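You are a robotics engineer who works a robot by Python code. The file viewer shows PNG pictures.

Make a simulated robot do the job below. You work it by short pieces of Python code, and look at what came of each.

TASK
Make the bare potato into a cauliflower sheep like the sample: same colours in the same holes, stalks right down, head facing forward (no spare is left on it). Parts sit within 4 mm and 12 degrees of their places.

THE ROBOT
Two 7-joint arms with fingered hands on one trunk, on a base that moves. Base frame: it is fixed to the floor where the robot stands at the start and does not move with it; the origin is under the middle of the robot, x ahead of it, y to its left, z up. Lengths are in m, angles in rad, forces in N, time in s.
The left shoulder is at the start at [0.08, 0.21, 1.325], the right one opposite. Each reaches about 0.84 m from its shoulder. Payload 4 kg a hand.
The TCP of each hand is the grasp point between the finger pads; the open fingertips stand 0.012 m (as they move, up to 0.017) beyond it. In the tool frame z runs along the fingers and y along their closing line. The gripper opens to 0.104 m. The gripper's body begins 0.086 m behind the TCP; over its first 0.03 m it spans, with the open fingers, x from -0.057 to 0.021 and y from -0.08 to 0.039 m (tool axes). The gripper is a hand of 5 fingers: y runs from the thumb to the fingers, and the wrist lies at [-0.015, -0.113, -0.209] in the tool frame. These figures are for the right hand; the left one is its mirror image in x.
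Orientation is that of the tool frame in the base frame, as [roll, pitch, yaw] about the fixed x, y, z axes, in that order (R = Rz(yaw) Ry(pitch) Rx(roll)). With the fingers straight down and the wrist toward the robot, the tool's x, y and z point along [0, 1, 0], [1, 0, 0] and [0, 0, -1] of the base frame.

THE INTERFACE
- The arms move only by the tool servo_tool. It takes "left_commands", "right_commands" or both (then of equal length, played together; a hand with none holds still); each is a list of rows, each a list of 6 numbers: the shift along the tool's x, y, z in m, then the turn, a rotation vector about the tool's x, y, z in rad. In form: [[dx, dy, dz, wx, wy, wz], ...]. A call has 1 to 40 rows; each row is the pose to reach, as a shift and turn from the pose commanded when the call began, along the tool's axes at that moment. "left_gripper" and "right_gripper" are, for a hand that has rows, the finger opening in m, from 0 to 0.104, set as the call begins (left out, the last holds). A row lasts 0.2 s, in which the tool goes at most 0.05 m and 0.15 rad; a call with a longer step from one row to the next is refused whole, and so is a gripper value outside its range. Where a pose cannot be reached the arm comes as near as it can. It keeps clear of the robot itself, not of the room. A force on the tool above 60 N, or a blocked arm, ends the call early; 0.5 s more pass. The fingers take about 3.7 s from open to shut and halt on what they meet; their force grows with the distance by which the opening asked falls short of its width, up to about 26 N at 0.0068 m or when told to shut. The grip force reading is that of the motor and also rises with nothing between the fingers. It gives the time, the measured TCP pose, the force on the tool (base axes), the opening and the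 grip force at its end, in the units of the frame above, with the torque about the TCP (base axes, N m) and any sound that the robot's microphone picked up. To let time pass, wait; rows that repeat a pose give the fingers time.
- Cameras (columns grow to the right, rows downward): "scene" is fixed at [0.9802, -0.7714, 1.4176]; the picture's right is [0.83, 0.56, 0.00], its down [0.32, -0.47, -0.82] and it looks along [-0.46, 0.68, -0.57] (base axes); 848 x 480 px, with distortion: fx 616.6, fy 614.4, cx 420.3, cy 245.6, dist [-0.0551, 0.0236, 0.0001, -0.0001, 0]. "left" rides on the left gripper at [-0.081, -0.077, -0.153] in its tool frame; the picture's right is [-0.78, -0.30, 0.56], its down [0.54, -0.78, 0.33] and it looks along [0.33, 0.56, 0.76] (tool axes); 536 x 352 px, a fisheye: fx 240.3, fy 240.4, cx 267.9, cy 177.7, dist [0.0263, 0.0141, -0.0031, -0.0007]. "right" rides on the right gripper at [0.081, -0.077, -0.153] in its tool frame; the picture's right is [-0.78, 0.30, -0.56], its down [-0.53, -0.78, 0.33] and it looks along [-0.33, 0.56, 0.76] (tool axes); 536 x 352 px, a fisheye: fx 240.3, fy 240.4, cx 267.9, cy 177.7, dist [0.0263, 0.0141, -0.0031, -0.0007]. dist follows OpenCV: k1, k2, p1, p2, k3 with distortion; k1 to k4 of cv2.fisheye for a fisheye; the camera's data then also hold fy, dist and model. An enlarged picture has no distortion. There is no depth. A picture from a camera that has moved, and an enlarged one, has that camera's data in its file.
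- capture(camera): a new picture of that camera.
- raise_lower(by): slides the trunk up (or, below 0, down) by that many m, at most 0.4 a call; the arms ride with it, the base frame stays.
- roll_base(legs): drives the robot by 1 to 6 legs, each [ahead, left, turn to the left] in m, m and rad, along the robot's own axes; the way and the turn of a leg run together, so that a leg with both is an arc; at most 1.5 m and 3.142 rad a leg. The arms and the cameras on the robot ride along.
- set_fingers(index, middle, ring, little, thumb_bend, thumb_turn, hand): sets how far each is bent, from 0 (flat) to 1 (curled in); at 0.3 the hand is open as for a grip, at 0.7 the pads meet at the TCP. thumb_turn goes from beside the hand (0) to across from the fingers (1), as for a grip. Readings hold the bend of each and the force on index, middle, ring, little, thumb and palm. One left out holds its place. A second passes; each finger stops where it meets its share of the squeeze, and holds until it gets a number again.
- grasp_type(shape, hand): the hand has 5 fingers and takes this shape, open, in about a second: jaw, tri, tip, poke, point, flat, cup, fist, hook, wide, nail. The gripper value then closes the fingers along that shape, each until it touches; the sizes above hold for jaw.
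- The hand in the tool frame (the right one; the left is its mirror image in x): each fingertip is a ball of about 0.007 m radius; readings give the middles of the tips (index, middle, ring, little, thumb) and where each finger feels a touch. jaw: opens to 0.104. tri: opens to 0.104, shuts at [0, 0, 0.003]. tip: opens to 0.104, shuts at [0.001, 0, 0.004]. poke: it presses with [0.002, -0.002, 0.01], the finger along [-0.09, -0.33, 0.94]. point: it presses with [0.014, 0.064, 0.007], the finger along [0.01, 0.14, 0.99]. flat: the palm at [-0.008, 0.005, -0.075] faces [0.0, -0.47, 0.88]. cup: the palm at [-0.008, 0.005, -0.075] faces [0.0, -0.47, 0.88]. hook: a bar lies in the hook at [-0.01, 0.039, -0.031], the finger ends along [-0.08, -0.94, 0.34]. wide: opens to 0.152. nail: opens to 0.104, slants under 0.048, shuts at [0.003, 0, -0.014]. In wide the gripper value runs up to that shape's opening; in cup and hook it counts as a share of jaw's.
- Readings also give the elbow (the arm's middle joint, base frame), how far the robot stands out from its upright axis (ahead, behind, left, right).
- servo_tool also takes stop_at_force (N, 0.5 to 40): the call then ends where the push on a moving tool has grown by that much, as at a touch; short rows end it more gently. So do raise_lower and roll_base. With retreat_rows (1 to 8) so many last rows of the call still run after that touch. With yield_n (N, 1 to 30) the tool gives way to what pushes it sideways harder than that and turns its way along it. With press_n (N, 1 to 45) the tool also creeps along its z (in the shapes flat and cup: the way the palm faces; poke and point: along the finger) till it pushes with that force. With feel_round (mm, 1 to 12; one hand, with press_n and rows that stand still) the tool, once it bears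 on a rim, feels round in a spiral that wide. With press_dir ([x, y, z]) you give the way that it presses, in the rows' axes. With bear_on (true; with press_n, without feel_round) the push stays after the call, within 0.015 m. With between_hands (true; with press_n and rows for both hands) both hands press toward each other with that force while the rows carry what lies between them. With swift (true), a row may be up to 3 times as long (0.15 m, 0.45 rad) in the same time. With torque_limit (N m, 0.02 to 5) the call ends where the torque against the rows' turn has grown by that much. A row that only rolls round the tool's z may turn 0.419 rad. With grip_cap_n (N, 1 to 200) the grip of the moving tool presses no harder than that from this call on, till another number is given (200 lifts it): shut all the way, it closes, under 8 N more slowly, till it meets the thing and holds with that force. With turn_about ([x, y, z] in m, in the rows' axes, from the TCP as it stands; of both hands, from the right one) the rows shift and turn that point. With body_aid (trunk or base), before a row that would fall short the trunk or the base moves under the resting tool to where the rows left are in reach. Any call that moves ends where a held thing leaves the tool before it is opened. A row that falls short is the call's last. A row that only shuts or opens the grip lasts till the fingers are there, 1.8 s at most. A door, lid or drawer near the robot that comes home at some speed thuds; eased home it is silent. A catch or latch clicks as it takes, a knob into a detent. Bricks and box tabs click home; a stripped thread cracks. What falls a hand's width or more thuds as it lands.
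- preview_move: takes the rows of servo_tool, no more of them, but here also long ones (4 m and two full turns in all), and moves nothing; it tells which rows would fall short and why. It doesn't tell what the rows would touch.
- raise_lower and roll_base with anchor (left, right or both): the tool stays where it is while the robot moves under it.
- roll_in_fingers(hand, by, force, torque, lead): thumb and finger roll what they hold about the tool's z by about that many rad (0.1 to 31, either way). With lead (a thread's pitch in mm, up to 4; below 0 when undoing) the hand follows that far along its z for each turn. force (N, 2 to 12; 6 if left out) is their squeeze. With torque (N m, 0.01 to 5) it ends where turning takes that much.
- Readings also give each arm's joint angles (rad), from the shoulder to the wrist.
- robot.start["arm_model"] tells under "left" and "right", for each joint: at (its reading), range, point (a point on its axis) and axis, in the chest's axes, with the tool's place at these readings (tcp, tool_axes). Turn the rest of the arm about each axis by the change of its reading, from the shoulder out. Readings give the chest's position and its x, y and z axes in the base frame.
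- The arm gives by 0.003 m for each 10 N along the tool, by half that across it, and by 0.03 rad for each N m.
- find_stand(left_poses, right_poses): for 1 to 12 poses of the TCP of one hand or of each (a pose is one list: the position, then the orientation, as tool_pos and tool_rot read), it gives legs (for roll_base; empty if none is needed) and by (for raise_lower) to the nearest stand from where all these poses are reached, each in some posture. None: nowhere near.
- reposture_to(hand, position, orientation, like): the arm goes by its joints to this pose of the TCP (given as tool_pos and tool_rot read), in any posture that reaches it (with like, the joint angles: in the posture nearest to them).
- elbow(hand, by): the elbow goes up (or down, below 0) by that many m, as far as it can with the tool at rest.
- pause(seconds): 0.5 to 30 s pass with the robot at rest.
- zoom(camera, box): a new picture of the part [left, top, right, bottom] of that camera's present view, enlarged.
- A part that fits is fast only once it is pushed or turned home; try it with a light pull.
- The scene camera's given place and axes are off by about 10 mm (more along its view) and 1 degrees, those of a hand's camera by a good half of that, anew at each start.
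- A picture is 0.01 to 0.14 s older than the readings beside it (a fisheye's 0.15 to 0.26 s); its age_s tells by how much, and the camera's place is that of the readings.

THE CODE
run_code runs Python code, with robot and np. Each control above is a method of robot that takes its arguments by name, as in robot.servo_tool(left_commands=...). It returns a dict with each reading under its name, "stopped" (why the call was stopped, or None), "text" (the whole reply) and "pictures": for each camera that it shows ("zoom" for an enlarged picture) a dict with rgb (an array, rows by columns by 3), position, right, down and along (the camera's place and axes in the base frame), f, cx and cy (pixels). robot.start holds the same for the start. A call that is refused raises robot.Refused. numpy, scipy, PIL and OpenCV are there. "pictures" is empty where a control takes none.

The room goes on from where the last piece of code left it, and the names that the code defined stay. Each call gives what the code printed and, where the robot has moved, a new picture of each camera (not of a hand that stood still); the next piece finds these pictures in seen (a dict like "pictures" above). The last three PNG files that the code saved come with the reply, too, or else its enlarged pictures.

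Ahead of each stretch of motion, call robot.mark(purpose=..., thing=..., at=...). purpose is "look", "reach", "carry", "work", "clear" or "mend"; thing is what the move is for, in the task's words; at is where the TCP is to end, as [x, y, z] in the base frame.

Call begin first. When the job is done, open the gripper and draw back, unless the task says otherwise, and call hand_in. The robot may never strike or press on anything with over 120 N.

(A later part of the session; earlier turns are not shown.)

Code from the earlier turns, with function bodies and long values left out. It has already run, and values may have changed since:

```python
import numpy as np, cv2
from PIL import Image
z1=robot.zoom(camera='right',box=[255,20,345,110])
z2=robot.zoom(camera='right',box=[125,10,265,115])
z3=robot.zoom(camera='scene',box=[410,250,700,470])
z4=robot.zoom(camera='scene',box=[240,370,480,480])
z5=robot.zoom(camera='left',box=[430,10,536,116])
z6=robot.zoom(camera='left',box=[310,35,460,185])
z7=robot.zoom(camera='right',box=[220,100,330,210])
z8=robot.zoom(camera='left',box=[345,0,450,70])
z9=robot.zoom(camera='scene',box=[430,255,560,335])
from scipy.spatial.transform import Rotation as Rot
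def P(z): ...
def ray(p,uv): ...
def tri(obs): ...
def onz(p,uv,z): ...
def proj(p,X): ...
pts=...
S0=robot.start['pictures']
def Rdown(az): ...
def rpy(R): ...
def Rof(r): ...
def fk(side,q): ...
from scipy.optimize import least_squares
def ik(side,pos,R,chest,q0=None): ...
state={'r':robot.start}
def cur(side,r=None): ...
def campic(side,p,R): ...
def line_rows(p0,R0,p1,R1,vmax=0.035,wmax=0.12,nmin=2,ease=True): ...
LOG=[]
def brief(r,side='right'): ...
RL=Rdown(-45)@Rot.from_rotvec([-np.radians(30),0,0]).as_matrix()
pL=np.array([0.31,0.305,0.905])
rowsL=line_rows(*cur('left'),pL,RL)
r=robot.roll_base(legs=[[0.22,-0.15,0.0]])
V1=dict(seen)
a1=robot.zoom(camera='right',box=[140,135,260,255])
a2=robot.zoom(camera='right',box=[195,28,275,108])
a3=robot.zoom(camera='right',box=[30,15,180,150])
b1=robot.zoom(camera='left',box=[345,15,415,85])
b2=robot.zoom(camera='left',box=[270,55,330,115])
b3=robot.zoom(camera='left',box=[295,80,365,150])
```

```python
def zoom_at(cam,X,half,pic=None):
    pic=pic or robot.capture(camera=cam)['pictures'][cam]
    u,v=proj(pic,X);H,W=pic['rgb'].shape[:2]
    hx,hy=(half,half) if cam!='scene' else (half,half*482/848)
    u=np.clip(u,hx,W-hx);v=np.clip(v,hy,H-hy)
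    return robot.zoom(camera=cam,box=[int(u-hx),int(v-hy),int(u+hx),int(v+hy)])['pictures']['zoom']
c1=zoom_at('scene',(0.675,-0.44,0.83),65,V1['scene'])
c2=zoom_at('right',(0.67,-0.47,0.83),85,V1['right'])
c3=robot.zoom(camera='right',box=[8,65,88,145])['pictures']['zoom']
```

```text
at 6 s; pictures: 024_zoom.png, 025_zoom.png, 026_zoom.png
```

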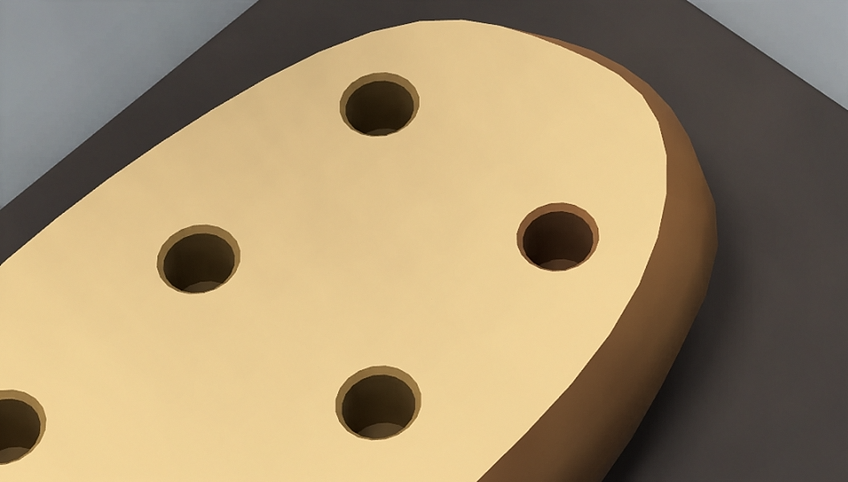

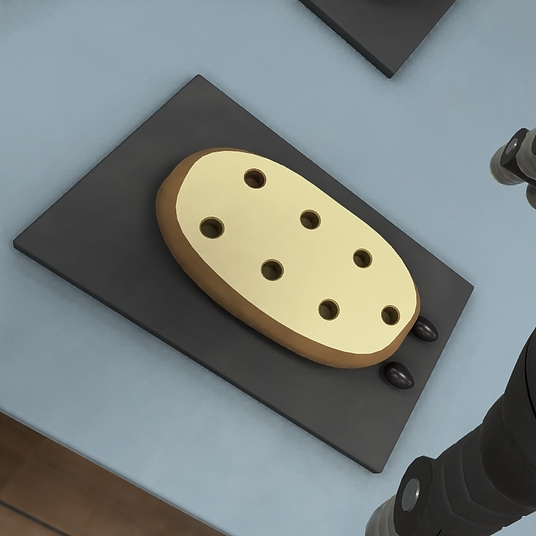

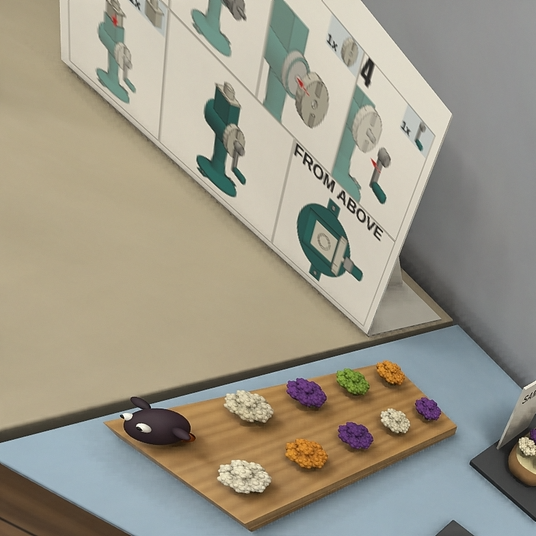

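```python
c4=robot.zoom(camera='right',box=[255,125,325,195])['pictures']['zoom']
c5=robot.zoom(camera='right',box=[210,255,270,315])['pictures']['zoom']
c6=robot.zoom(camera='scene',box=[170,245,320,330])['pictures']['zoom']
rr=[robot.capture(camera='right') for i in range(2)]
for x in rr: print(x['text'],x['pictures']['right']['position'],x['pictures']['right']['along'])
Image.fromarray(c4['rgb']).save('a.png');Image.fromarray(c5['rgb']).save('b.png');Image.fromarray(c6['rgb']).save('c.png')
```

```text
taken [ 0.4971 -0.4123  1.2303] [ 0.5528 -0.3333 -0.7638]
taken [ 0.4971 -0.4123  1.2303] [ 0.5528 -0.3333 -0.7638]
at 6 s; pictures: a.png, b.png, c.png
```

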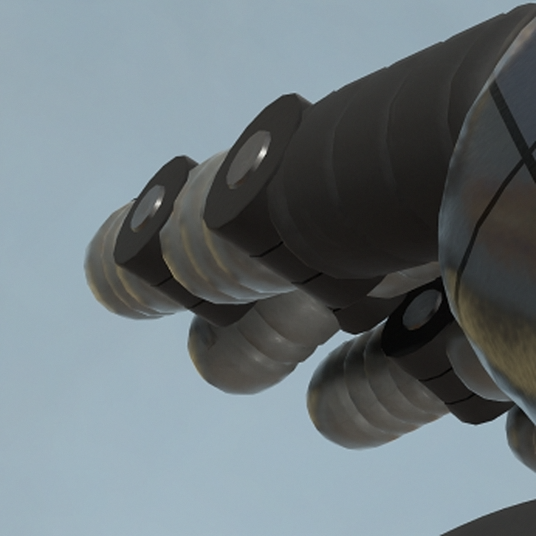

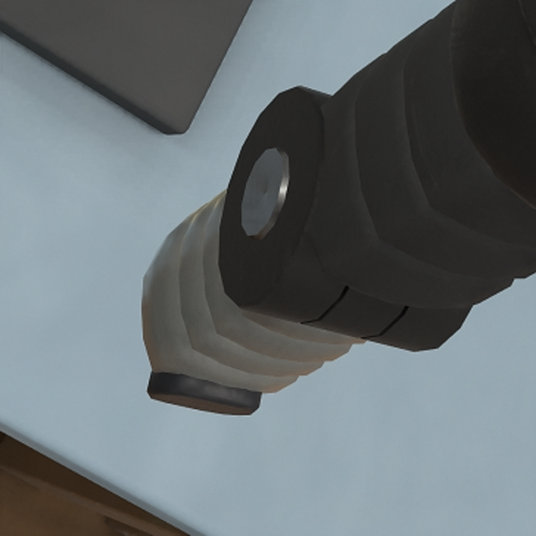

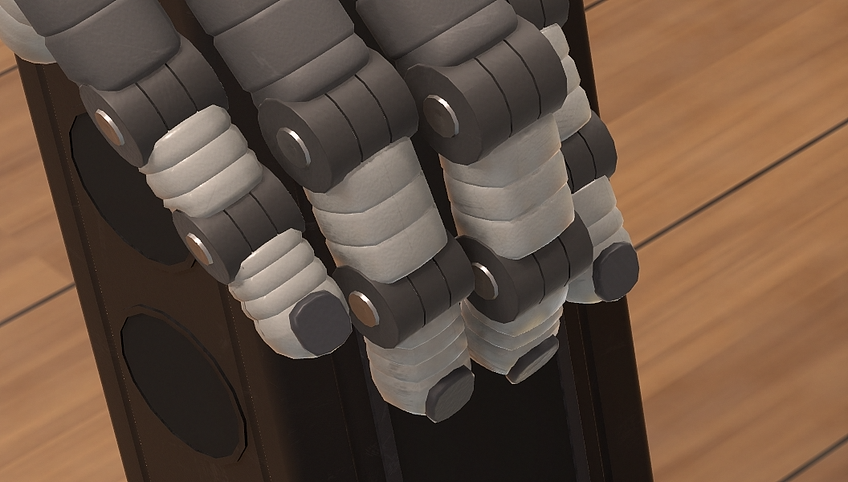

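```python
from scipy import ndimage as ndi
def holefit(p,uv,win=45,verbose=False):
    im=P(p)['rgb'].astype(float);g=im[...,:2].mean(2);u,v=map(int,uv)
    x0,y0=max(0,u-win),max(0,v-win);sub=g[y0:v+win,x0:u+win]
    sub=cv2.resize(sub,None,fx=4,fy=4,interpolation=cv2.INTER_CUBIC)
    hi=np.percentile(sub,75);m=sub<hi*0.76
    lab,n=ndi.label(m);l=lab[(v-y0)*4+2,(u-x0)*4+2];mm=ndi.binary_fill_holes(lab==l).astype(np.uint8)
    c=max(cv2.findContours(mm,cv2.RETR_EXTERNAL,cv2.CHAIN_APPROX_NONE)[0],key=len)
    (a,b),ax,an=cv2.fitEllipse(c)
    out=(x0+(a+.5)/4-.5,y0+(b+.5)/4-.5)
    if verbose: print(np.round(uv),np.round(out,2),np.array(ax)/4)
    return out
OBS=[]  # name, cam, poseid, pic, uv, sigma_mm
def add(name,cam,pid,p,uv,s=0.4): OBS.append((name,cam,pid,P(p),np.array(uv,float),s))
ids={id(z1):('right','r0'),id(z2):('right','r0'),id(z7):('right','r0'),id(z3):('scene','s'),id(z4):('scene','s'),id(z5):('left','l0'),id(z6):('left','l0'),id(z8):('left','l0')}
for k,o in pts.items():
    for p,uv in o:
        cam,pid=ids[id(p)]
        if k[0]=='h' and k!='head': add(k,cam,pid,p,holefit(p,uv,30,True),0.15 if cam!='left' else 0.3)
        else: add(k,cam,pid,p,uv,0.8)
for k,uv in dict(h1=(144,207),h2=(209,134),h3=(235,270),h4=(291,195),h5=(319,329),h6=(370,253),h7=(412,338)).items(): add(k,'right','r1',a1,holefit(a1,uv,26,True),0.15)
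for k,uv in dict(h1=(206,291),h2=(129,333),h3=(245,245),h4=(167,288),h5=(282,202),h6=(203,247),h7=(273,189)).items(): add(k,'left','l1',b1,uv,0.5)
for k,uv in dict(slate1=(13,241),slate2=(198,73),slate3=(474,286),slate4=(378,473),ss1=(390,73)).items(): add(k,'right','r1',c2,uv,0.8)
for k,uv in dict(slate1=(287,399),slate2=(5,514),slate4=(505,109)).items(): add(k,'left','l1',b1,uv,0.9)
add('ss1','right','r0',z7,(371,49),0.8);add('ss1','right','r0',z1,(229,523),0.8);add('ss1','left','l0',z8,(461,175),0.8);add('ss1','left','l1',b2,(515,177),0.9)
for k,uv in dict(w1=(239,466),o1=(299,444),p1=(347,426),w2=(386,411),p2=(418,400),w3=(243,397),p3=(299,384),g=(345,373),o2=(381,364)).items(): add(k,'right','r1',a3,uv,1.0)
for k,uv in dict(w1=(389,145),o1=(232,190),p1=(107,224),w3=(90,345),head=(261,311),D=(282,455)).items(): add(k,'left','l1',b3,uv,0.9)
for k,uv in dict(s_o=(305,366),s_w=(225,290),s_p=(275,249),s_w2=(350,322),s_p2=(390,283),s_head=(398,208)).items(): add(k,'right','r1',a2,uv,0.8)
add('head','scene','s',z9,(372,170),0.5)
# fingertips in the right camera: (pic, uv, tool point, sigma)
tips=np.array(state['r']['right_fingertips'])
TIPOBS=[(c4,(139,264),tips[0],1.2),(c4,(243,338),tips[1],1.0),(c4,(361,395),tips[2],1.0),(c5,(212,315),tips[4],1.5)]
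NOM={'right':np.array([0.0808,-0.0768,-0.1528])}
def camR(p): 
    M=np.column_stack([p['right'],p['down'],p['along']]);U,_,Vt=np.linalg.svd(M);return U@Vt
def dcam(p,uv):
    o,d=ray(p,uv);return camR(p).T@d
print([ (Rof(r['right_tool_rot']).T@(c['position']-r['right_tool_pos']),Rof(r['right_tool_rot']).T@camR(c)) for r,c in [(robot.start,S0['right']),(state['r'],V1['right'])]])
print([ (Rof(r['left_tool_rot']).T@(c['position']-r['left_tool_pos']),Rof(r['left_tool_rot']).T@camR(c)) for r,c in [(robot.start,S0['left']),(state['r'],V1['left'])]])
```

```text
[404. 228.] [403.3  228.01] [34.562  43.8438]
[254 209] [253.37 208.74] [19.6095 28.1701]
[369 405] [368.44 404.77] [10.4206 24.8828]
[502. 302.] [501.47 301.  ] [37.3052 45.1589]
[284 157] [283.89 156.39] [17.9936 27.0876]
[326 387] [325.97 386.59] [ 9.3718 22.0748]
[304. 314.] [303.72 313.3 ] [36.9563 46.2226]
[435 370] [434.96 370.1 ] [10.8306 28.5257]
[403. 392.] [402.7  392.39] [40.0223 47.421 ]
[385 354] [384.88 353.65] [ 9.6152 24.9456]
[196. 406.] [195.67 405.93] [39.3887 49.3325]
[511 331] [510.18 330.93] [11.2369 33.3836]
[144 207] [144.51 207.19] [32.6667 37.6749]
[209 134] [208.8  133.66] [29.1735 34.6209]
[235 270] [234.52 270.21] [32.1977 34.5941]
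[291 195] [291.5  195.01] [28.4152 32.2008]
[319 329] [319.22 329.51] [31.1603 32.5884]
[370 253] [369.57 252.91] [27.4105 30.6935]
[412 338] [411.42 337.86] [27.7475 30.8581]
[(array([ 0.0797, -0.0762, -0.153 ]), array([[-0.7758, -0.5342, -0.3357],
       [ 0.2946, -0.7773,  0.5559],
       [-0.5579,  0.3323,  0.7605]])), (array([ 0.0817, -0.0758, -0.1505]), array([[-0.7762, -0.5344, -0.3346],
       [ 0.2963, -0.7776,  0.5546],
       [-0.5565,  0.3313,  0.7619]]))]
[(array([-0.0808, -0.0767, -0.1524]), array([[-0.7747,  0.5365,  0.3347],
       [-0.2957, -0.7752,  0.5581],
       [ 0.5589,  0.3334,  0.7593]])), (array([-0.0828, -0.0777, -0.1523]), array([[-0.7759,  0.5348,  0.3348],
       [-0.2956, -0.7769,  0.556 ],
       [ 0.5574,  0.3324,  0.7608]]))]
at 6 s; pictures: none, as the robot has not moved
```

```python
def orth(M):
    U,_,Vt=np.linalg.svd(M);return U@Vt
RC0=orth(np.array([[-0.7757,-0.535,-0.335],[0.2956,-0.7768,0.5561],[-0.5577,0.3323,0.7606]]));TC0=np.array([0.081,-0.0768,-0.1527])
def BA(verbose=True,extra=None):
    names=sorted({o[0] for o in OBS});pids=sorted({o[2] for o in OBS if o[1]!='scene'});cams=['right','left','scene']
    X0=[]
    for n in names:
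        ob=[(o[3],o[4]) for o in OBS if o[0]==n]
        X0.append(tri(ob)[0] if len({o[2] for o in OBS if o[0]==n})>1 else onz(*ob[0],0.83))
    X0=np.array(X0)
    ni=np.array([names.index(o[0]) for o in OBS]);ci=np.array([cams.index(o[1]) for o in OBS]);pi=np.array([pids.index(o[2]) if o[1]!='scene' else len(pids) for o in OBS])
    Rc=np.array([camR(o[3]) for o in OBS]);pc=np.array([o[3]['position'] for o in OBS]);dc=np.array([dcam(o[3],o[4]) for o in OBS]);sg=np.array([o[5] for o in OBS])*1e-3
    tdc=[dcam(t[0],t[1]) for t in TIPOBS]
    def un(x): return x[:18].reshape(3,6),np.vstack([x[18:18+6*len(pids)].reshape(-1,6),np.zeros(6)]),x[18+6*len(pids):].reshape(-1,3)
    hs=[names.index(n) for n in names if n[0]=='h' and n[1].isdigit()]
    fl=[names.index(n) for n in ('w1','w2','w3','o1','o2','p1','p2','p3','g')]
    sl=[names.index(n) for n in names if n.startswith('slate') or n=='ss1']
    def f(x,parts=False):
        C,Pn,X=un(x)
        Rm=Rot.from_rotvec(C[:,3:]).as_matrix();Rp=Rot.from_rotvec(Pn[:,3:]).as_matrix()
        o=pc+np.einsum('nij,nj->ni',Rc,C[ci,:3])+Pn[pi,:3]
        d=np.einsum('nij,njk,nkl,nl->ni',Rp[pi],Rc,Rm[ci],dc)
        e=np.cross(X[ni]-o,d)
        et=[np.cross(t[2]-(TC0+RC0@C[0,:3]),RC0@Rm[0]@dd)/(t[3]*1e-3) for t,dd in zip(TIPOBS,tdc)]
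        if parts: return e,et
        pr=[(C[:2,:3]/0.004).ravel(),(C[:2,3:]/0.007).ravel(),C[2,:3]/0.01,C[2,3:]/0.012,(Pn[:-1,:3]/0.0007).ravel(),(Pn[:-1,3:]/0.0015).ravel()]
        for g,s in ((hs,1e-4),(fl,5e-4),(sl,4e-4)): pr.append((X[g,2]-X[g,2].mean())/s)
        pr.append(((X-X0)/0.05).ravel())
        return np.concatenate([(e/sg[:,None]).ravel(),np.ravel(et)]+pr)
    s=least_squares(f,np.r_[np.zeros(18+6*len(pids)),X0.ravel()],x_scale=1e-3,loss='soft_l1',f_scale=2.5)
    C,Pn,X=un(s.x);cov=np.linalg.inv(s.jac.T@s.jac);sd=np.sqrt(np.diag(cov))
    global CAL,MAP,PN
    CAL=dict(zip(cams,C));MAP=dict(zip(names,X));PN=dict(zip(pids,Pn))
    if verbose:
        for i,c in enumerate(cams): print(c,C[i]*1000,'sd',(sd[6*i:6*i+6]*1000).round(1))
        for p in pids: print(p,(PN[p]*1000).round(1))
        e,et=f(s.x,True);sX=sd[18+6*len(pids):].reshape(-1,3)
        for j,n in enumerate(names): print(n,X[j],(sX[j]*1000).round(1),[(OBS[i][2],round(float(np.linalg.norm(e[i])*1000),1)) for i in np.where(ni==j)[0]])
        print('tips',[round(float(np.linalg.norm(a)*t[3]),1) for a,t in zip(et,TIPOBS)])
BA()
def fix(p,cam,pid=None):
    p=dict(P(p));R=camR(p);c=CAL[cam];n=PN[pid] if isinstance(pid,str) else (np.zeros(6) if pid is None else pid)
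    p['position']=p['position']+R@c[:3]+n[:3];R=Rot.from_rotvec(n[3:]).as_matrix()@R@Rot.from_rotvec(c[3:]).as_matrix()
    p['right'],p['down'],p['along']=R.T;return p
```

```text
right [ 5.9862  3.4522  4.2657 -2.6237  0.7665  0.5328] sd [0.8 0.8 1.9 2.6 2.7 2.4]
left [ 4.6599  2.6903 -6.7548  1.288  14.3146 -4.2186] sd [1.9 1.4 2.  2.4 2.5 2.3]
scene [ -8.024   -2.1615  23.6373   1.3532   8.3908 -10.2334] sd [3.  3.1 2.5 3.3 3.5 2.7]
l0 [-0.1 -0.1  0.1 -0.4 -0.3  0.2]
l1 [ 0.   0.  -0.1  0.4  0.3 -0.2]
r0 [-0.1  0.2 -0.3  0.4  0.1  0.1]
r1 [ 0.3 -0.1  0.3 -0.1 -0.2  0.1]
A [ 0.602  -0.1979  0.8161] [1.2 1.4 1.8] [('s', 0.2), ('r0', 0.8), ('l0', 0.8)]
B [ 0.9256 -0.2595  0.8166] [1.8 1.6 1.9] [('s', 1.9), ('r0', 0.7), ('l0', 0.9)]
C [ 0.9526 -0.122   0.8155] [1.8 1.7 2. ] [('s', 0.7), ('r0', 0.7), ('l0', 1.3)]
D [ 0.6282 -0.0626  0.816 ] [1.3 1.5 1.9] [('r0', 1.0), ('l0', 0.3), ('l1', 1.7)]
g [ 0.848  -0.1369  0.8355] [1.5 1.6 1.8] [('s', 0.2), ('r0', 0.5), ('l0', 0.6), ('r1', 0.8)]
h1 [ 0.6504 -0.4185  0.8462] [1.2 1.2 1.6] [('s', 0.1), ('r0', 0.1), ('l0', 0.1), ('r1', 0.1), ('l1', 0.1)]
h2 [ 0.6932 -0.4231  0.8462] [1.2 1.2 1.6] [('s', 0.1), ('r0', 0.1), ('l0', 0.1), ('r1', 0.1), ('l1', 0.4)]
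h3 [ 0.6458 -0.4613  0.8462] [1.2 1.2 1.6] [('s', 0.0), ('l0', 0.1), ('r1', 0.1), ('l1', 0.1)]
h4 [ 0.6886 -0.4659  0.8462] [1.3 1.2 1.6] [('s', 0.1), ('l0', 0.0), ('r1', 0.1), ('l1', 0.2)]
h5 [ 0.6412 -0.5041  0.8462] [1.3 1.2 1.6] [('s', 0.1), ('l0', 0.2), ('r1', 0.1), ('l1', 0.2)]
h6 [ 0.684  -0.5086  0.8462] [1.3 1.3 1.6] [('r1', 0.0), ('l1', 0.4)]
h7 [ 0.6586 -0.543   0.8462] [1.4 1.4 1.6] [('r1', 0.0), ('l1', 0.4)]
head [ 0.6445 -0.0983  0.8374] [1.2 1.4 1.7] [('s', 0.4), ('r0', 0.5), ('l0', 0.6), ('l1', 0.5), ('s', 0.3)]
o1 [ 0.7069 -0.1842  0.8357] [1.2 1.4 1.7] [('s', 0.2), ('r0', 0.3), ('l0', 0.7), ('r1', 0.8), ('l1', 0.4)]
o2 [ 0.9119 -0.1487  0.8355] [1.7 1.6 1.8] [('s', 0.3), ('r0', 0.5), ('l0', 0.4), ('r1', 0.5)]
p1 [ 0.771  -0.196   0.8356] [1.3 1.4 1.7] [('s', 0.2), ('r0', 0.3), ('l0', 0.3), ('r1', 0.6), ('l1', 0.2)]
p2 [ 0.899  -0.22    0.8357] [1.6 1.5 1.8] [('s', 0.5), ('r0', 0.3), ('l0', 0.3), ('r1', 1.2)]
p3 [ 0.7841 -0.1253  0.8358] [1.4 1.5 1.7] [('s', 0.2), ('r0', 0.3), ('l0', 0.5), ('r1', 0.6)]
s_head [ 1.0787 -0.4158  0.8667] [3.  1.8 2.2] [('r0', 0.9), ('l0', 0.8), ('r1', 0.3)]
s_o [ 0.9498 -0.4213  0.8616] [2.4 1.6 2.1] [('r0', 0.3), ('l0', 0.8), ('r1', 0.7)]
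s_p [ 0.9974 -0.384   0.8624] [2.6 1.7 2.1] [('r0', 0.1), ('l0', 0.3), ('r1', 0.3)]
s_p2 [ 1.0342 -0.4316  0.8626] [2.8 1.8 2.2] [('r0', 0.5), ('l0', 0.5), ('r1', 0.4)]
s_w [ 0.9549 -0.3786  0.862 ] [2.4 1.6 2.1] [('r0', 0.2), ('l0', 0.5), ('r1', 0.4)]
s_w2 [ 0.9923 -0.4267  0.8628] [2.6 1.7 2.1] [('r0', 0.5), ('l0', 0.7), ('r1', 0.1)]
slate1 [ 0.6013 -0.3361  0.8084] [1.2 1.3 1.7] [('s', 0.2), ('r0', 4.6), ('l0', 3.6), ('r1', 0.3), ('l1', 0.9)]
slate2 [ 0.7587 -0.3532  0.8085] [1.4 1.3 1.7] [('s', 0.5), ('r0', 0.8), ('l0', 1.0), ('r1', 0.9), ('l1', 0.6)]
slate3 [ 0.7321 -0.6107  0.8085] [1.9 1.9 1.7] [('r1', 0.0)]
slate4 [ 0.5731 -0.5924  0.8087] [1.5 1.8 1.7] [('r1', 0.4), ('l1', 1.2)]
ss1 [ 0.8656 -0.4664  0.8085] [1.8 1.6 1.7] [('r1', 0.5), ('r0', 2.5), ('r0', 1.1), ('l0', 2.5), ('l1', 1.4)]
w1 [ 0.643  -0.1722  0.8356] [1.1 1.4 1.7] [('s', 0.2), ('r0', 0.1), ('l0', 0.4), ('r1', 0.1), ('l1', 0.4)]
w2 [ 0.8352 -0.2078  0.8357] [1.5 1.5 1.7] [('s', 0.3), ('r0', 0.5), ('l0', 0.3), ('r1', 0.4)]
w3 [ 0.7201 -0.1132  0.8357] [1.2 1.5 1.7] [('s', 0.6), ('r0', 0.6), ('l0', 0.2), ('r1', 0.5), ('l1', 0.3)]
tips [1.0, 0.3, 0.5, 0.6]
at 6 s; pictures: none, as the robot has not moved
```

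```python
robot.mark(purpose='reach',thing='white floret',at=[0.643,-0.172,0.839])
r=robot.grasp_type(shape='tip',hand='right');brief(r);print(r['right_fingertips'],r['right_bend'])
d1=robot.zoom(camera='scene',box=[60,150,380,332])['pictures']['zoom']
d2=robot.capture(camera='right')['pictures']['right']
print(d2['position'])
```

```text
t 7.1 stopped None
   tool_pos [0.572, -0.4935, 1.0796]
   tool_rot [-3.138, 0.001, 1.568]
   force [0.6, 1.6, 0.0]
   ft_torque [0.0, 0.01, 0.01]
   gripper_width 0.0974
   finger_force 0.1
   finger forces [0.0, 0.0, 0.0, 0.0, 0.0, 0.0]
   joint angles [0.531, 0.281, 0.241, 2.257, 0.41, -2.011, -0.501]
[[-0.0006, 0.0574, 0.002], [-0.0086, -0.0037, -0.0418], [-0.0267, -0.0083, -0.0494], [-0.0372, -0.0093, -0.0564], [0.0002, -0.0594, 0.0014]] [0.31, 0.9, 0.92, 0.92, 0.33, 0.97]
[ 0.4969 -0.412   1.2303]
at 7 s; pictures: scene, right, 033_zoom.png
```

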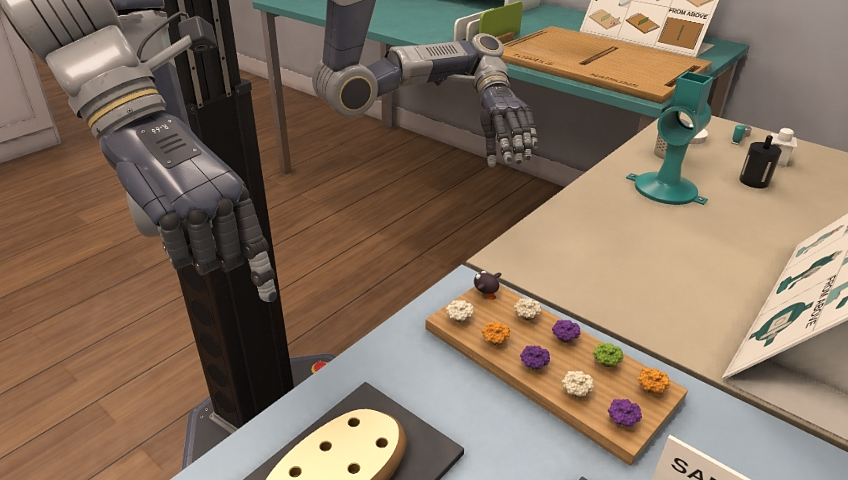

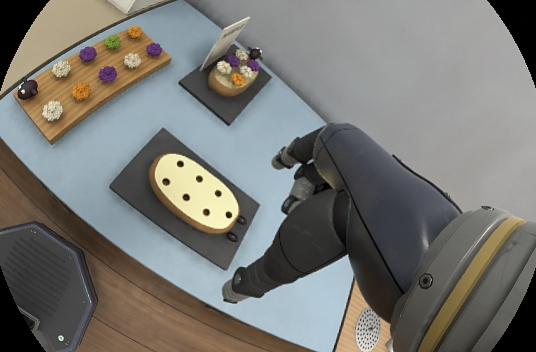

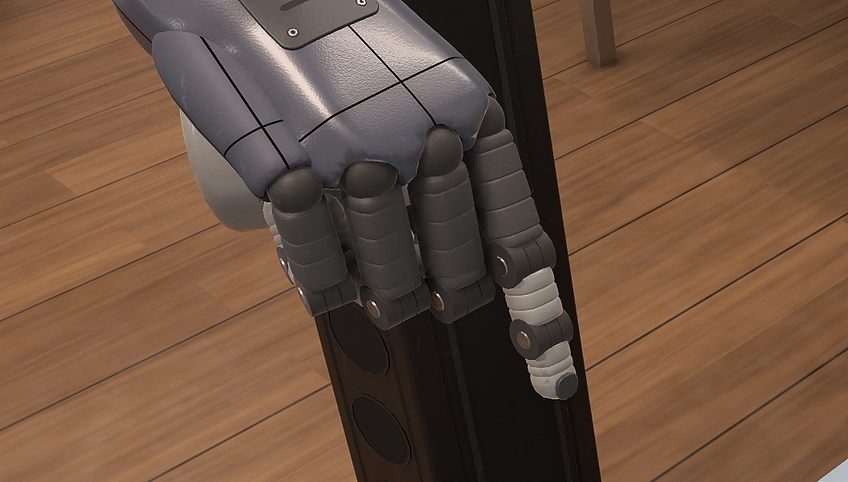

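```python
def Rg(az,roll=15): return Rdown(az)@Rot.from_rotvec([0,-np.radians(roll),0]).as_matrix()
CMD={'p':np.array([0.5731,-0.4934,1.0783]),'R':Rof([-3.1395,-0.0008,1.5695])}
def ease(n,a=0.2):
    t=np.arange(1,n+1)/n;return a*t+(1-a)*(3*t**2-2*t**3)
def path_rows(vias,R1=None,v=0.03,w=0.12,rspan=(0,1),nmin=2,rad=0.04,eased=True):
    p0,R0=CMD['p'],CMD['R'];R1=R0 if R1 is None else R1
    V=[p0]+[np.array(x,float) for x in vias];Pp=[V[0]]
    for i in range(1,len(V)-1):
        a,b,c=V[i-1],V[i],V[i+1];la,lc=np.linalg.norm(a-b),np.linalg.norm(c-b)
        A=b+(a-b)/la*min(rad,la*0.5);C=b+(c-b)/lc*min(rad,lc*0.5)
        for t in np.linspace(0,1,12): Pp.append((1-t)**2*A+2*t*(1-t)*b+t*t*C)
    Pp.append(V[-1]);Pp=np.array(Pp);s=np.r_[0,np.cumsum(np.linalg.norm(np.diff(Pp,axis=0),axis=1)+1e-12)];L=s[-1];s/=L
    wv=Rot.from_matrix(R0.T@R1).as_rotvec()
    for n in range(nmin,41):
        u=ease(n) if eased else np.arange(1,n+1)/n
        pos=np.column_stack([np.interp(u,s,Pp[:,k]) for k in range(3)]);ru=np.clip((u-rspan[0])/(rspan[1]-rspan[0]),0,1)
        rows=np.hstack([(pos-p0)@R0,ru[:,None]*wv]);d=np.diff(np.vstack([np.zeros(6),rows]),axis=0)
        if np.linalg.norm(d[:,:3],axis=1).max()<=v and np.linalg.norm(d[:,3:],axis=1).max()<=w: break
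    return rows.tolist(),V[-1],R1
ERR=[]
def report(r):
    brief(r);p,R=cur('right')
    e=np.r_[p-CMD['p'],Rot.from_matrix(R@CMD['R'].T).as_rotvec()]*1000
    print('   read-cmd',e.round(1),'tips',r['right_fingertips'][0],r['right_fingertips'][4])
    c=r['pictures'].get('right')
    if c is not None:
        Rt=camR(c)@RC0.T;e2=np.r_[c['position']-Rt@TC0-CMD['p'],Rot.from_matrix(Rt@CMD['R'].T).as_rotvec()]*1000;print('   cam-cmd ',e2.round(1));ERR.append((e,e2))
    known=set(robot.start.keys())
    for k in r:
        if k not in known: print('   +',k,r[k])
    print('   ',r['text'].splitlines()[0] if not r['text'].startswith('clock') else '')
def go(vias,R1=None,grip=None,hold=0,kw={},**a):
    rows,p1,R1=path_rows(vias,R1,**a);rows+= [rows[-1]]*hold
    k=dict(kw)
    if grip is not None: k['right_gripper']=grip
    r=robot.servo_tool(right_commands=rows,**k);CMD['p'],CMD['R']=p1,R1;print(len(rows),'rows');report(r);return r
def pre(vias,R1=None,**a):
    rows,p1,R1=path_rows(vias,R1,**a);t=robot.preview_move(right_commands=rows)['text'];print(len(rows),t);return t.startswith('every row')
PIN=np.array([0,0,0.007])
R1=Rg(39);tgt=MAP['w1']+[0,0,0.04]-R1@PIN
vias=[tgt+[0,0,0.05],tgt]
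if pre(vias,R1,rspan=(0,0.9),v=0.04):
    robot.mark(purpose='reach',thing='white floret',at=list(tgt))
    r=go(vias,R1,grip=0.052,rspan=(0,0.9),v=0.04)
```

```text
15 every row is in reach
right fingertips at the last pose, as now bent (base frame): [[0.686, -0.134, 0.881], [0.635, -0.17, 0.931], [0.641, -0.182, 0.943], [0.646, -0.19, 0.951], [0.594, -0.208, 0.881]]
15 rows
t 13.3 stopped None
   tool_pos [0.6413, -0.1699, 0.8832]
   tool_rot [3.14, 0.261, 2.249]
   force [0.1, 0.1, -0.8]
   ft_torque [0.01, -0.02, -0.01]
   gripper_width 0.0513
   finger_force 0.0
   finger forces [0.1, 0.0, 0.0, 0.0, 0.1, 0.0]
   joint angles [-0.159, -0.007, -0.414, 1.726, -0.164, -1.047, -0.164]
   read-cmd [-0.5  0.8  0.8  1.6 -0.7 -2.1] tips [-0.0005, 0.0328, 0.004] [0.0003, -0.0343, 0.0026]
   + right joints allow a turn about the tool's z of [3.142, -3.491]
at 13 s; pictures: scene, right
```

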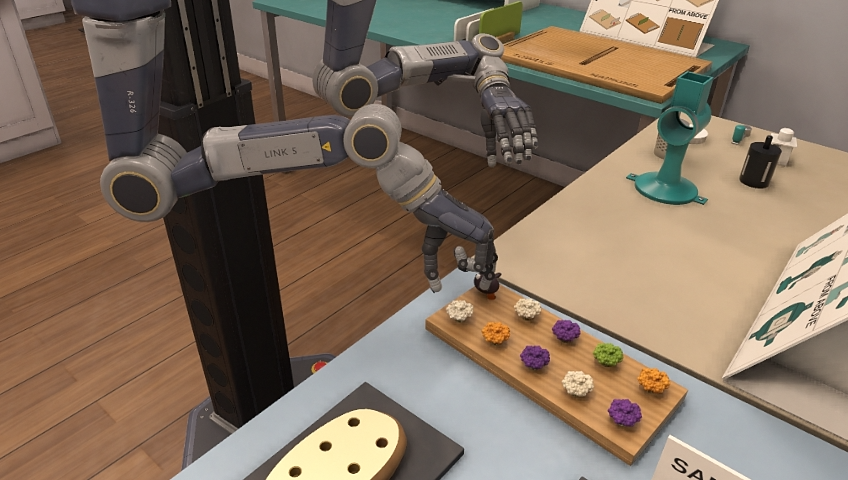

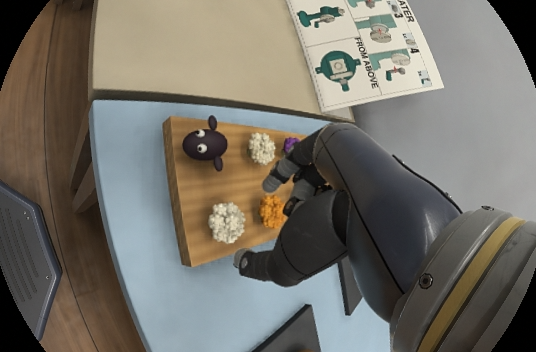

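```python
V2=dict(seen);V2['left']=robot.capture(camera='left')['pictures']['left']
print(V2['left']['position'],V2['right']['position'],state['r']['chest position'])
e1=robot.zoom(camera='right',box=[150,105,320,275])['pictures']['zoom']
e2=zoom_at('scene',(0.643,-0.172,0.865),72,fix(V2['scene'],'scene'))
e3=zoom_at('left',(0.643,-0.172,0.86),32,fix(V2['left'],'left'))
def draw(p,cam,Xs,name,pid=None,circ=[]):
    q=fix(p,cam,pid);im=np.ascontiguousarray(q['rgb'].copy())
    for X in Xs:
        u,v=proj(q,X);cv2.drawMarker(im,(int(round(u)),int(round(v))),(255,0,0),cv2.MARKER_CROSS,9,1)
    for X,rad in circ:
        u,v=proj(q,X);d=(X-q['position']);d/=np.linalg.norm(d);a=np.cross(d,[0,0,1]);a/=np.linalg.norm(a);b=np.cross(d,a)
        pl=np.array([proj(q,X+rad*(a*np.cos(t)+b*np.sin(t))) for t in np.linspace(0,2*np.pi,40)])
        cv2.polylines(im,[np.round(pl*16).astype(np.int32)],True,(0,255,0),1,cv2.LINE_AA,4)
    if name: Image.fromarray(im).save(name)
    return im
T=[CMD['p']+CMD['R']@np.array(state['r']['right_fingertips'][i]) for i in (0,4)]
for p,c,n in ((e1,'right','a.png'),(e2,'scene','b.png'),(e3,'left','c.png')):
    draw(p,c,[MAP[k] for k in ('w1','w3','head','A','D','o1')]+T,n,circ=[(t,0.007) for t in T]+[(MAP['w1'],0.019)])
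```

```text
[0.3723 0.2016 0.9999] [ 0.508  -0.1277  1.0094] [0.2209, -0.1467, 1.3261]
at 13 s; pictures: a.png, b.png, c.png
```

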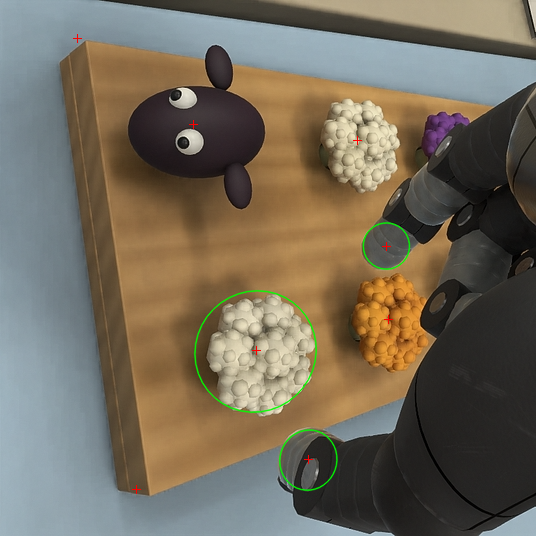

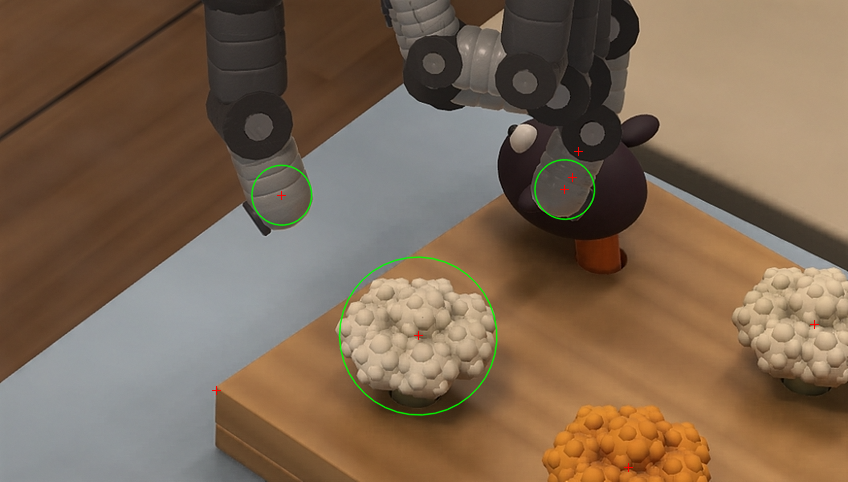

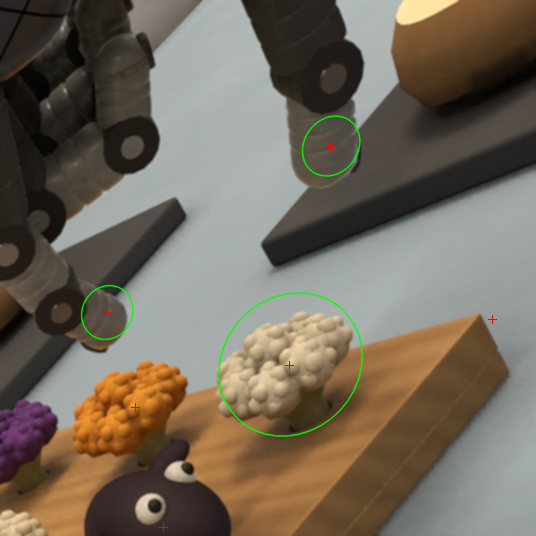

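```python
def setpose(p,ref):
    p=dict(P(p))
    for k in ('position','right','down','along'): p[k]=ref[k]
    return p
def toolpose(r,c,usecmd=True):
    Rt=camR(c)@RC0.T;ps=[c['position']-Rt@TC0,np.array(r['right_tool_pos'])];Rs=[Rt,Rof(r['right_tool_rot'])]
    print('cam-cmd',(np.r_[ps[0]-CMD['p'],Rot.from_matrix(Rt@CMD['R'].T).as_rotvec()]*1000).round(1))
    if usecmd: ps.append(CMD['p']);Rs.append(CMD['R'])
    return np.mean(ps,0),orth(np.sum(Rs,0))
def rpic(p,tp):
    p=dict(P(p));p['position']=tp[0]+tp[1]@TC0;p['right'],p['down'],p['along']=(tp[1]@RC0).T;return p
TP={'r2':toolpose(state['r'],V2['right'])}
e1=rpic(e1,TP['r2']);e3=setpose(e3,V1['left'])
def blob(p,uv,kind,rad):
    im=P(p)['rgb'];hsv=cv2.cvtColor(im,cv2.COLOR_RGB2HSV).astype(int);h,s,v=hsv[...,0],hsv[...,1],hsv[...,2]
    m={'w':(s<95)&(v>70)&(h>8)&(h<40),'p':(h>125)&(h<165)&(s>70),'o':(s>185)&(h<22),'k':((h>120)|(h<5))&(v<110)}[kind]
    yy,xx=np.mgrid[:im.shape[0],:im.shape[1]];m&=(xx-uv[0])**2+(yy-uv[1])**2<rad**2
    m=ndi.binary_fill_holes(ndi.binary_closing(m,iterations=2));m=ndi.binary_opening(m,iterations=3);lab,n=ndi.label(m);m=lab==np.argmax(np.bincount(lab.ravel())[1:])+1
    c=max(cv2.findContours(m.astype(np.uint8),cv2.RETR_EXTERNAL,cv2.CHAIN_APPROX_NONE)[0],key=len);hull=cv2.convexHull(c);M=cv2.moments(hull)
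    out=np.array([M['m10']/M['m00'],M['m01']/M['m00']]);print(kind,np.round(uv),out.round(1),np.round(cv2.fitEllipse(hull)[1]));return out
add('w1','right','r2',e1,blob(e1,(261,355),'w',75),0.4);add('w3','right','r2',e1,blob(e1,(360,145),'w',52),0.4)
add('w1','scene','s',e2,blob(e2,(417,337),'w',90),0.4);add('w3','scene','s',z9,blob(z9,(619,322),'w',86),0.4)
add('head','right','r2',e1,(196.5,132),0.4);add('A','right','r2',e1,(147,495),0.4);add('D','right','r2',e1,(85,40),0.4);add('A','scene','s',e2,(216,391),0.4);add('A','left','l1',e3,(480,314),0.5)
TIPOBS+= [(e1,(386,246),np.array(state['r']['right_fingertips'][0]),0.5)]
TIPW=[]  # cam, pid, pic, uv, right pose id, tool point, sigma
ft=np.array(state['r']['right_fingertips'])
TIPW+=[('scene','s',e2,(562,190),'r2',ft[0],0.6),('scene','s',e2,(280,198),'r2',ft[4],0.6),('left','l1',e3,(100,325),'r2',ft[0],0.8),('left','l1',e3,(323,156),'r2',ft[4],0.8)]
OBS[:]=[o for o in OBS if not (o[0] in('slate1','ss1') and o[2] in('r0','l0'))]
def BA(verbose=True,show=None):
    names=sorted({o[0] for o in OBS});pids=sorted({o[2] for o in OBS if o[1]!='scene'}|{t[4] for t in TIPW});cams=['right','left','scene']
    X0=[]
    for n in names:
        ob=[(o[3],o[4]) for o in OBS if o[0]==n]
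        X0.append(MAP[n] if n in MAP else (tri(ob)[0] if len({o[2] for o in OBS if o[0]==n})>1 else onz(*ob[0],0.83)))
    X0=np.array(X0)
    AL=OBS+[(None,t[0],t[1],P(t[2]),t[3],t[6]) for t in TIPW]
    ni=np.array([names.index(o[0]) for o in OBS]+[len(names)+i for i in range(len(TIPW))]);ci=np.array([cams.index(o[1]) for o in AL]);pi=np.array([pids.index(o[2]) if o[1]!='scene' else len(pids) for o in AL])
    Rc=np.array([camR(o[3]) for o in AL]);pc=np.array([o[3]['position'] for o in AL]);dc=np.array([dcam(o[3],o[4]) for o in AL]);sg=np.array([o[5] for o in AL])*1e-3
    tdc=[dcam(t[0],t[1]) for t in TIPOBS]
    def un(x): return x[:18].reshape(3,6),np.vstack([x[18:18+6*len(pids)].reshape(-1,6),np.zeros(6)]),x[18+6*len(pids):].reshape(-1,3)
    hs=[names.index(n) for n in names if n[0]=='h' and n[1].isdigit()]
    fl=[names.index(n) for n in ('w1','w2','w3','o1','o2','p1','p2','p3','g')]
    sl=[names.index(n) for n in names if n.startswith('slate') or n=='ss1']
    def f(x,parts=False):
        C,Pn,X=un(x)
        Rm=Rot.from_rotvec(C[:,3:]).as_matrix();Rp=Rot.from_rotvec(Pn[:,3:]).as_matrix()
        o=pc+np.einsum('nij,nj->ni',Rc,C[ci,:3])+Pn[pi,:3]
        d=np.einsum('nij,njk,nkl,nl->ni',Rp[pi],Rc,Rm[ci],dc)
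        XT=[]
        for t in TIPW:
            j=pids.index(t[4]);p,R=TP[t[4]];XT.append(p+R@TC0+Pn[j,:3]+Rp[j]@R@(t[5]-TC0))
        e=np.cross(np.vstack([X]+XT)[ni]-o,d)
        et=[np.cross(t[2]-(TC0+RC0@C[0,:3]),RC0@Rm[0]@dd)/(t[3]*1e-3) for t,dd in zip(TIPOBS,tdc)]
        if parts: return e,et
        pr=[(C[:2,:3]/0.004).ravel(),(C[:2,3:]/0.007).ravel(),C[2,:3]/0.012,C[2,3:]/0.012,(Pn[:-1,:3]/0.0008).ravel(),(Pn[:-1,3:]/0.0018).ravel()]
        for g,s in ((hs,1e-4),(fl,5e-4),(sl,4e-4)): pr.append((X[g,2]-X[g,2].mean())/s)
        pr.append(((X-X0)/0.05).ravel())
        return np.concatenate([(e/sg[:,None]).ravel(),np.ravel(et)]+pr)
    s=least_squares(f,np.r_[np.concatenate([CAL[c] for c in cams]),np.zeros(6*len(pids)),X0.ravel()],x_scale=1e-3,loss='soft_l1',f_scale=2.5)
    C,Pn,X=un(s.x);cov=np.linalg.inv(s.jac.T@s.jac);sd=np.sqrt(np.diag(cov))
    CAL.update(zip(cams,C));MAP.update(zip(names,X));PN.update(zip(pids,Pn))
    if verbose:
        for i,c in enumerate(cams): print(c,C[i]*1000,'sd',(sd[6*i:6*i+6]*1000).round(1))
        for p in pids: print(p,(PN[p]*1000).round(1))
        e,et=f(s.x,True);sX=sd[18+6*len(pids):].reshape(-1,3)
        for j,n in enumerate(names):
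            if show is None or n in show: print(n,X[j],(sX[j]*1000).round(1),[(OBS[i][2],round(float(np.linalg.norm(e[i])*1000),1)) for i in np.where(ni==j)[0]])
        print('tips',[round(float(np.linalg.norm(a)*t[3]),1) for a,t in zip(et,TIPOBS)],(np.linalg.norm(e[len(OBS):],axis=1)*1000).round(1))
BA(show=['A','D','w1','w2','w3','o1','p1','p3','head','h1','h2','h7','s_o','s_w','s_head'])
```

```text
cam-cmd [-0.6 -0.4 -0.   0.9  3.5 -2.5]
w [261 355] [260.1 354.8] [107. 125.]
w [360 145] [361.3 143.7] [74. 97.]
w [417 337] [415.6 334.2] [126. 159.]
w [619 322] [621.3 312.6] [114. 160.]
right [ 5.7834  3.1034  3.2048 -4.3667  1.823   3.2811] sd [0.6 0.6 1.  2.5 2.6 2.2]
left [ 4.7067  1.5476 -7.3676  3.447  13.4865 -1.9829] sd [1.3 1.2 1.6 2.3 2.5 2.2]
scene [-9.3873 -3.8194 24.0041  0.6232  9.8188 -7.1991] sd [2.7 2.6 2.3 3.  3.2 2.4]
l0 [-0.3 -0.2  0.1 -1.  -0.1 -0.4]
l1 [ 0.1 -0.   0.   0.3  0.   0.2]
r0 [ 0.5  0.2 -0.3  0.7 -0.1 -0.3]
r1 [-0.  -0.3  0.5 -0.5 -0.2 -0.2]
r2 [-0.2  0.3 -0.3  0.2  0.2  0.6]
A [ 0.6025 -0.1993  0.8188] [0.7 0.8 0.8] [('s', 0.3), ('r0', 2.1), ('l0', 0.4), ('r2', 0.2), ('s', 0.4), ('l1', 0.7)]
D [ 0.6287 -0.0631  0.8187] [1.  1.  1.2] [('r0', 1.6), ('l0', 0.9), ('l1', 0.5), ('r2', 0.5)]
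h1 [ 0.6494 -0.4187  0.848 ] [0.8 0.8 0.8] [('s', 0.1), ('r0', 0.0), ('l0', 0.0), ('r1', 0.1), ('l1', 0.3)]
h2 [ 0.6922 -0.4234  0.848 ] [0.9 0.8 0.9] [('s', 0.1), ('r0', 0.1), ('l0', 0.1), ('r1', 0.1), ('l1', 0.3)]
h7 [ 0.6572 -0.543   0.848 ] [1.  1.  0.9] [('r1', 0.0), ('l1', 0.4)]
head [ 0.6444 -0.0996  0.8388] [0.8 0.9 0.9] [('s', 0.7), ('r0', 1.0), ('l0', 0.5), ('l1', 0.5), ('s', 0.6), ('r2', 0.6)]
o1 [ 0.7067 -0.1853  0.8376] [0.9 0.9 0.9] [('s', 0.2), ('r0', 0.3), ('l0', 0.7), ('r1', 0.8), ('l1', 0.5)]
p1 [ 0.7706 -0.1972  0.8375] [1.  1.  0.9] [('s', 0.4), ('r0', 0.3), ('l0', 0.3), ('r1', 0.7), ('l1', 0.1)]
p3 [ 0.784  -0.1267  0.8377] [1.1 1.1 0.9] [('s', 0.2), ('r0', 0.1), ('l0', 0.6), ('r1', 0.7)]
s_head [ 1.0769 -0.4176  0.8686] [2.8 1.5 1.7] [('r0', 0.9), ('l0', 1.0), ('r1', 0.3)]
s_o [ 0.9482 -0.4226  0.8635] [2.1 1.3 1.6] [('r0', 0.2), ('l0', 0.7), ('r1', 0.7)]
s_w [ 0.9534 -0.38    0.8639] [2.1 1.3 1.5] [('r0', 0.1), ('l0', 0.4), ('r1', 0.4)]
w1 [ 0.6425 -0.1729  0.8375] [0.7 0.8 0.8] [('s', 0.5), ('r0', 0.4), ('l0', 0.6), ('r1', 0.4), ('l1', 0.5), ('r2', 0.2), ('s', 0.2)]
w2 [ 0.8347 -0.2093  0.8376] [1.1 1.1 0.9] [('s', 0.5), ('r0', 0.4), ('l0', 0.3), ('r1', 0.5)]
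w3 [ 0.7199 -0.1142  0.838 ] [0.9 0.9 0.9] [('s', 1.2), ('r0', 0.4), ('l0', 0.4), ('r1', 0.3), ('l1', 0.6), ('r2', 0.2), ('s', 1.0)]
tips [1.1, 0.1, 0.3, 1.2, 0.5] [0.6 0.5 1.1 0.5]
at 13 s; pictures: none, as the robot has not moved
```

```python
OBS[:]=[o for o in OBS if not (o[0]=='w3' and o[3] is P(z9))]
PIN=np.array([0,-0.0006,0.0035])
tgt=MAP['w1']-R1@PIN
robot.mark(purpose='reach',thing='white floret',at=list(tgt))
r=go([tgt],v=0.014)
def close(cap=10):
    r=robot.servo_tool(right_commands=[[0]*6],right_gripper=0.0,grip_cap_n=cap);report(r);return r
r=close(12);print(r['text'])
SC=fix(V2['scene'],'scene');LC=fix(V1['left'],'left','l1')
f2=zoom_at('scene',(0.643,-0.172,0.85),72,SC)
f3=setpose(zoom_at('left',(0.643,-0.172,0.85),32,LC),V1['left'])
f1=robot.zoom(camera='right',box=[200,165,300,265])['pictures']['zoom']
```

```text
4 rows
t 14.5 stopped None
   tool_pos [0.6418, -0.1724, 0.843]
   tool_rot [3.141, 0.26, 2.246]
   force [-0.4, -0.4, -0.1]
   ft_torque [-0.01, 0.01, 0.02]
   gripper_width 0.0513
   finger_force 0.0
   finger forces [0.1, 0.0, 0.0, 0.0, 0.0, 0.1]
   joint angles [-0.154, -0.031, -0.405, 1.607, -0.18, -0.908, -0.152]
   read-cmd [-0.6 -0.6  2.1  1.8  0.7 -5.3] tips [-0.0005, 0.0328, 0.004] [0.0003, -0.0343, 0.0026]
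   + right joints allow a turn about the tool's z of [2.793, -3.316]
    
t 16.0 stopped None
   tool_pos [0.6415, -0.1724, 0.843]
   tool_rot [3.142, 0.259, 2.249]
   force [0.3, -0.4, 1.2]
   ft_torque [0.02, 0.02, 0.0]
   gripper_width 0.0328
   finger_force 11.8
   finger forces [10.6, 0.0, 0.0, 0.0, 10.6, 0.0]
   joint angles [-0.154, -0.031, -0.405, 1.609, -0.18, -0.908, -0.152]
   read-cmd [-0.9 -0.6  2.1  1.9  2.1 -2.6] tips [0.0001, 0.0218, 0.0038] [0.0007, -0.0238, 0.0032]
   + left_mean force [-0.05, 0.08, 0.05]
   + right_mean force [-0.05, 0.15, -0.05]
   + right_touch [[0.0009, 0.0181, 0.0041], None, None, None, [-0.0002, -0.0193, 0.0027]]
   + right joints allow a turn about the tool's z of [2.793, -3.316]
    
clock: 16.0
left_tool_pos: [0.5313, 0.1579, 0.905]
left_tool_rot: [2.617, 0.001, 0.783]
left_force: [0.8, 0.3, 0.0]
left_mean force: [-0.05, 0.08, 0.05]
left_ft_torque: [0.01, -0.03, 0.03]
left_gripper_width: 0.1041
left_finger_force: 0.0
left_shape: jaw
left_bend: [0.3, 0.3, 0.3, 0.3, 0.3, 0.97]
left_finger forces: [0.1, 0.0, 0.0, 0.0, 0.1, 0.1]
left_fingertips: [[-0.0062, 0.0584, 0.003], [0.0108, 0.0594, 0.0042], [0.028, 0.0604, 0.0007], [0.0426, 0.0566, -0.019], [0.0, -0.0597, 0.0022]]
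left_joint angles: [0.29, -0.063, 0.86, 1.557, 1.176, -1.885, -1.772]
left_elbow: [0.2718, 0.0351, 1.0257]
right_tool_pos: [0.6415, -0.1724, 0.843]
right_tool_rot: [3.142, 0.259, 2.249]
right_force: [0.3, -0.4, 1.2]
right_mean force: [-0.05, 0.15, -0.05]
right_ft_torque: [0.02, 0.02, 0.0]
right_gripper_width: 0.0328
right_finger_force: 11.8
right_shape: tip
right_bend: [0.58, 0.96, 0.98, 0.99, 0.57, 1.0]
right_finger forces: [10.6, 0.0, 0.0, 0.0, 10.6, 0.0]
right_fingertips: [[0.0001, 0.0218, 0.0038], [-0.0095, -0.0036, -0.0513], [-0.0257, -0.0068, -0.0597], [-0.0365, -0.0079, -0.0667], [0.0007, -0.0238, 0.0032]]
right_touch: [[0.0009, 0.0181, 0.0041], -, -, -, [-0.0002, -0.0193, 0.0027]]
right_joint angles: [-0.154, -0.031, -0.405, 1.609, -0.18, -0.908, -0.152]
right_elbow: [0.2743, -0.3705, 1.0277]
right joints allow a turn about the tool's z of: [2.793, -3.316]
trunk travel left (down, up): [-0.7, 0.14]
robot x, y, heading: [0.2195, -0.1503, -0.004]
stands out: [0.464, 0.27, 0.515, 0.283]
chest position: [0.2209, -0.1467, 1.3261]
chest axes: [[1.0, -0.0018, -0.0012], [0.0018, 1.0, -0.0006], [0.0012, 0.0006, 1.0]]
at 16 s; pictures: scene, right, 045_zoom.png, 046_zoom.png, 047_zoom.png
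```

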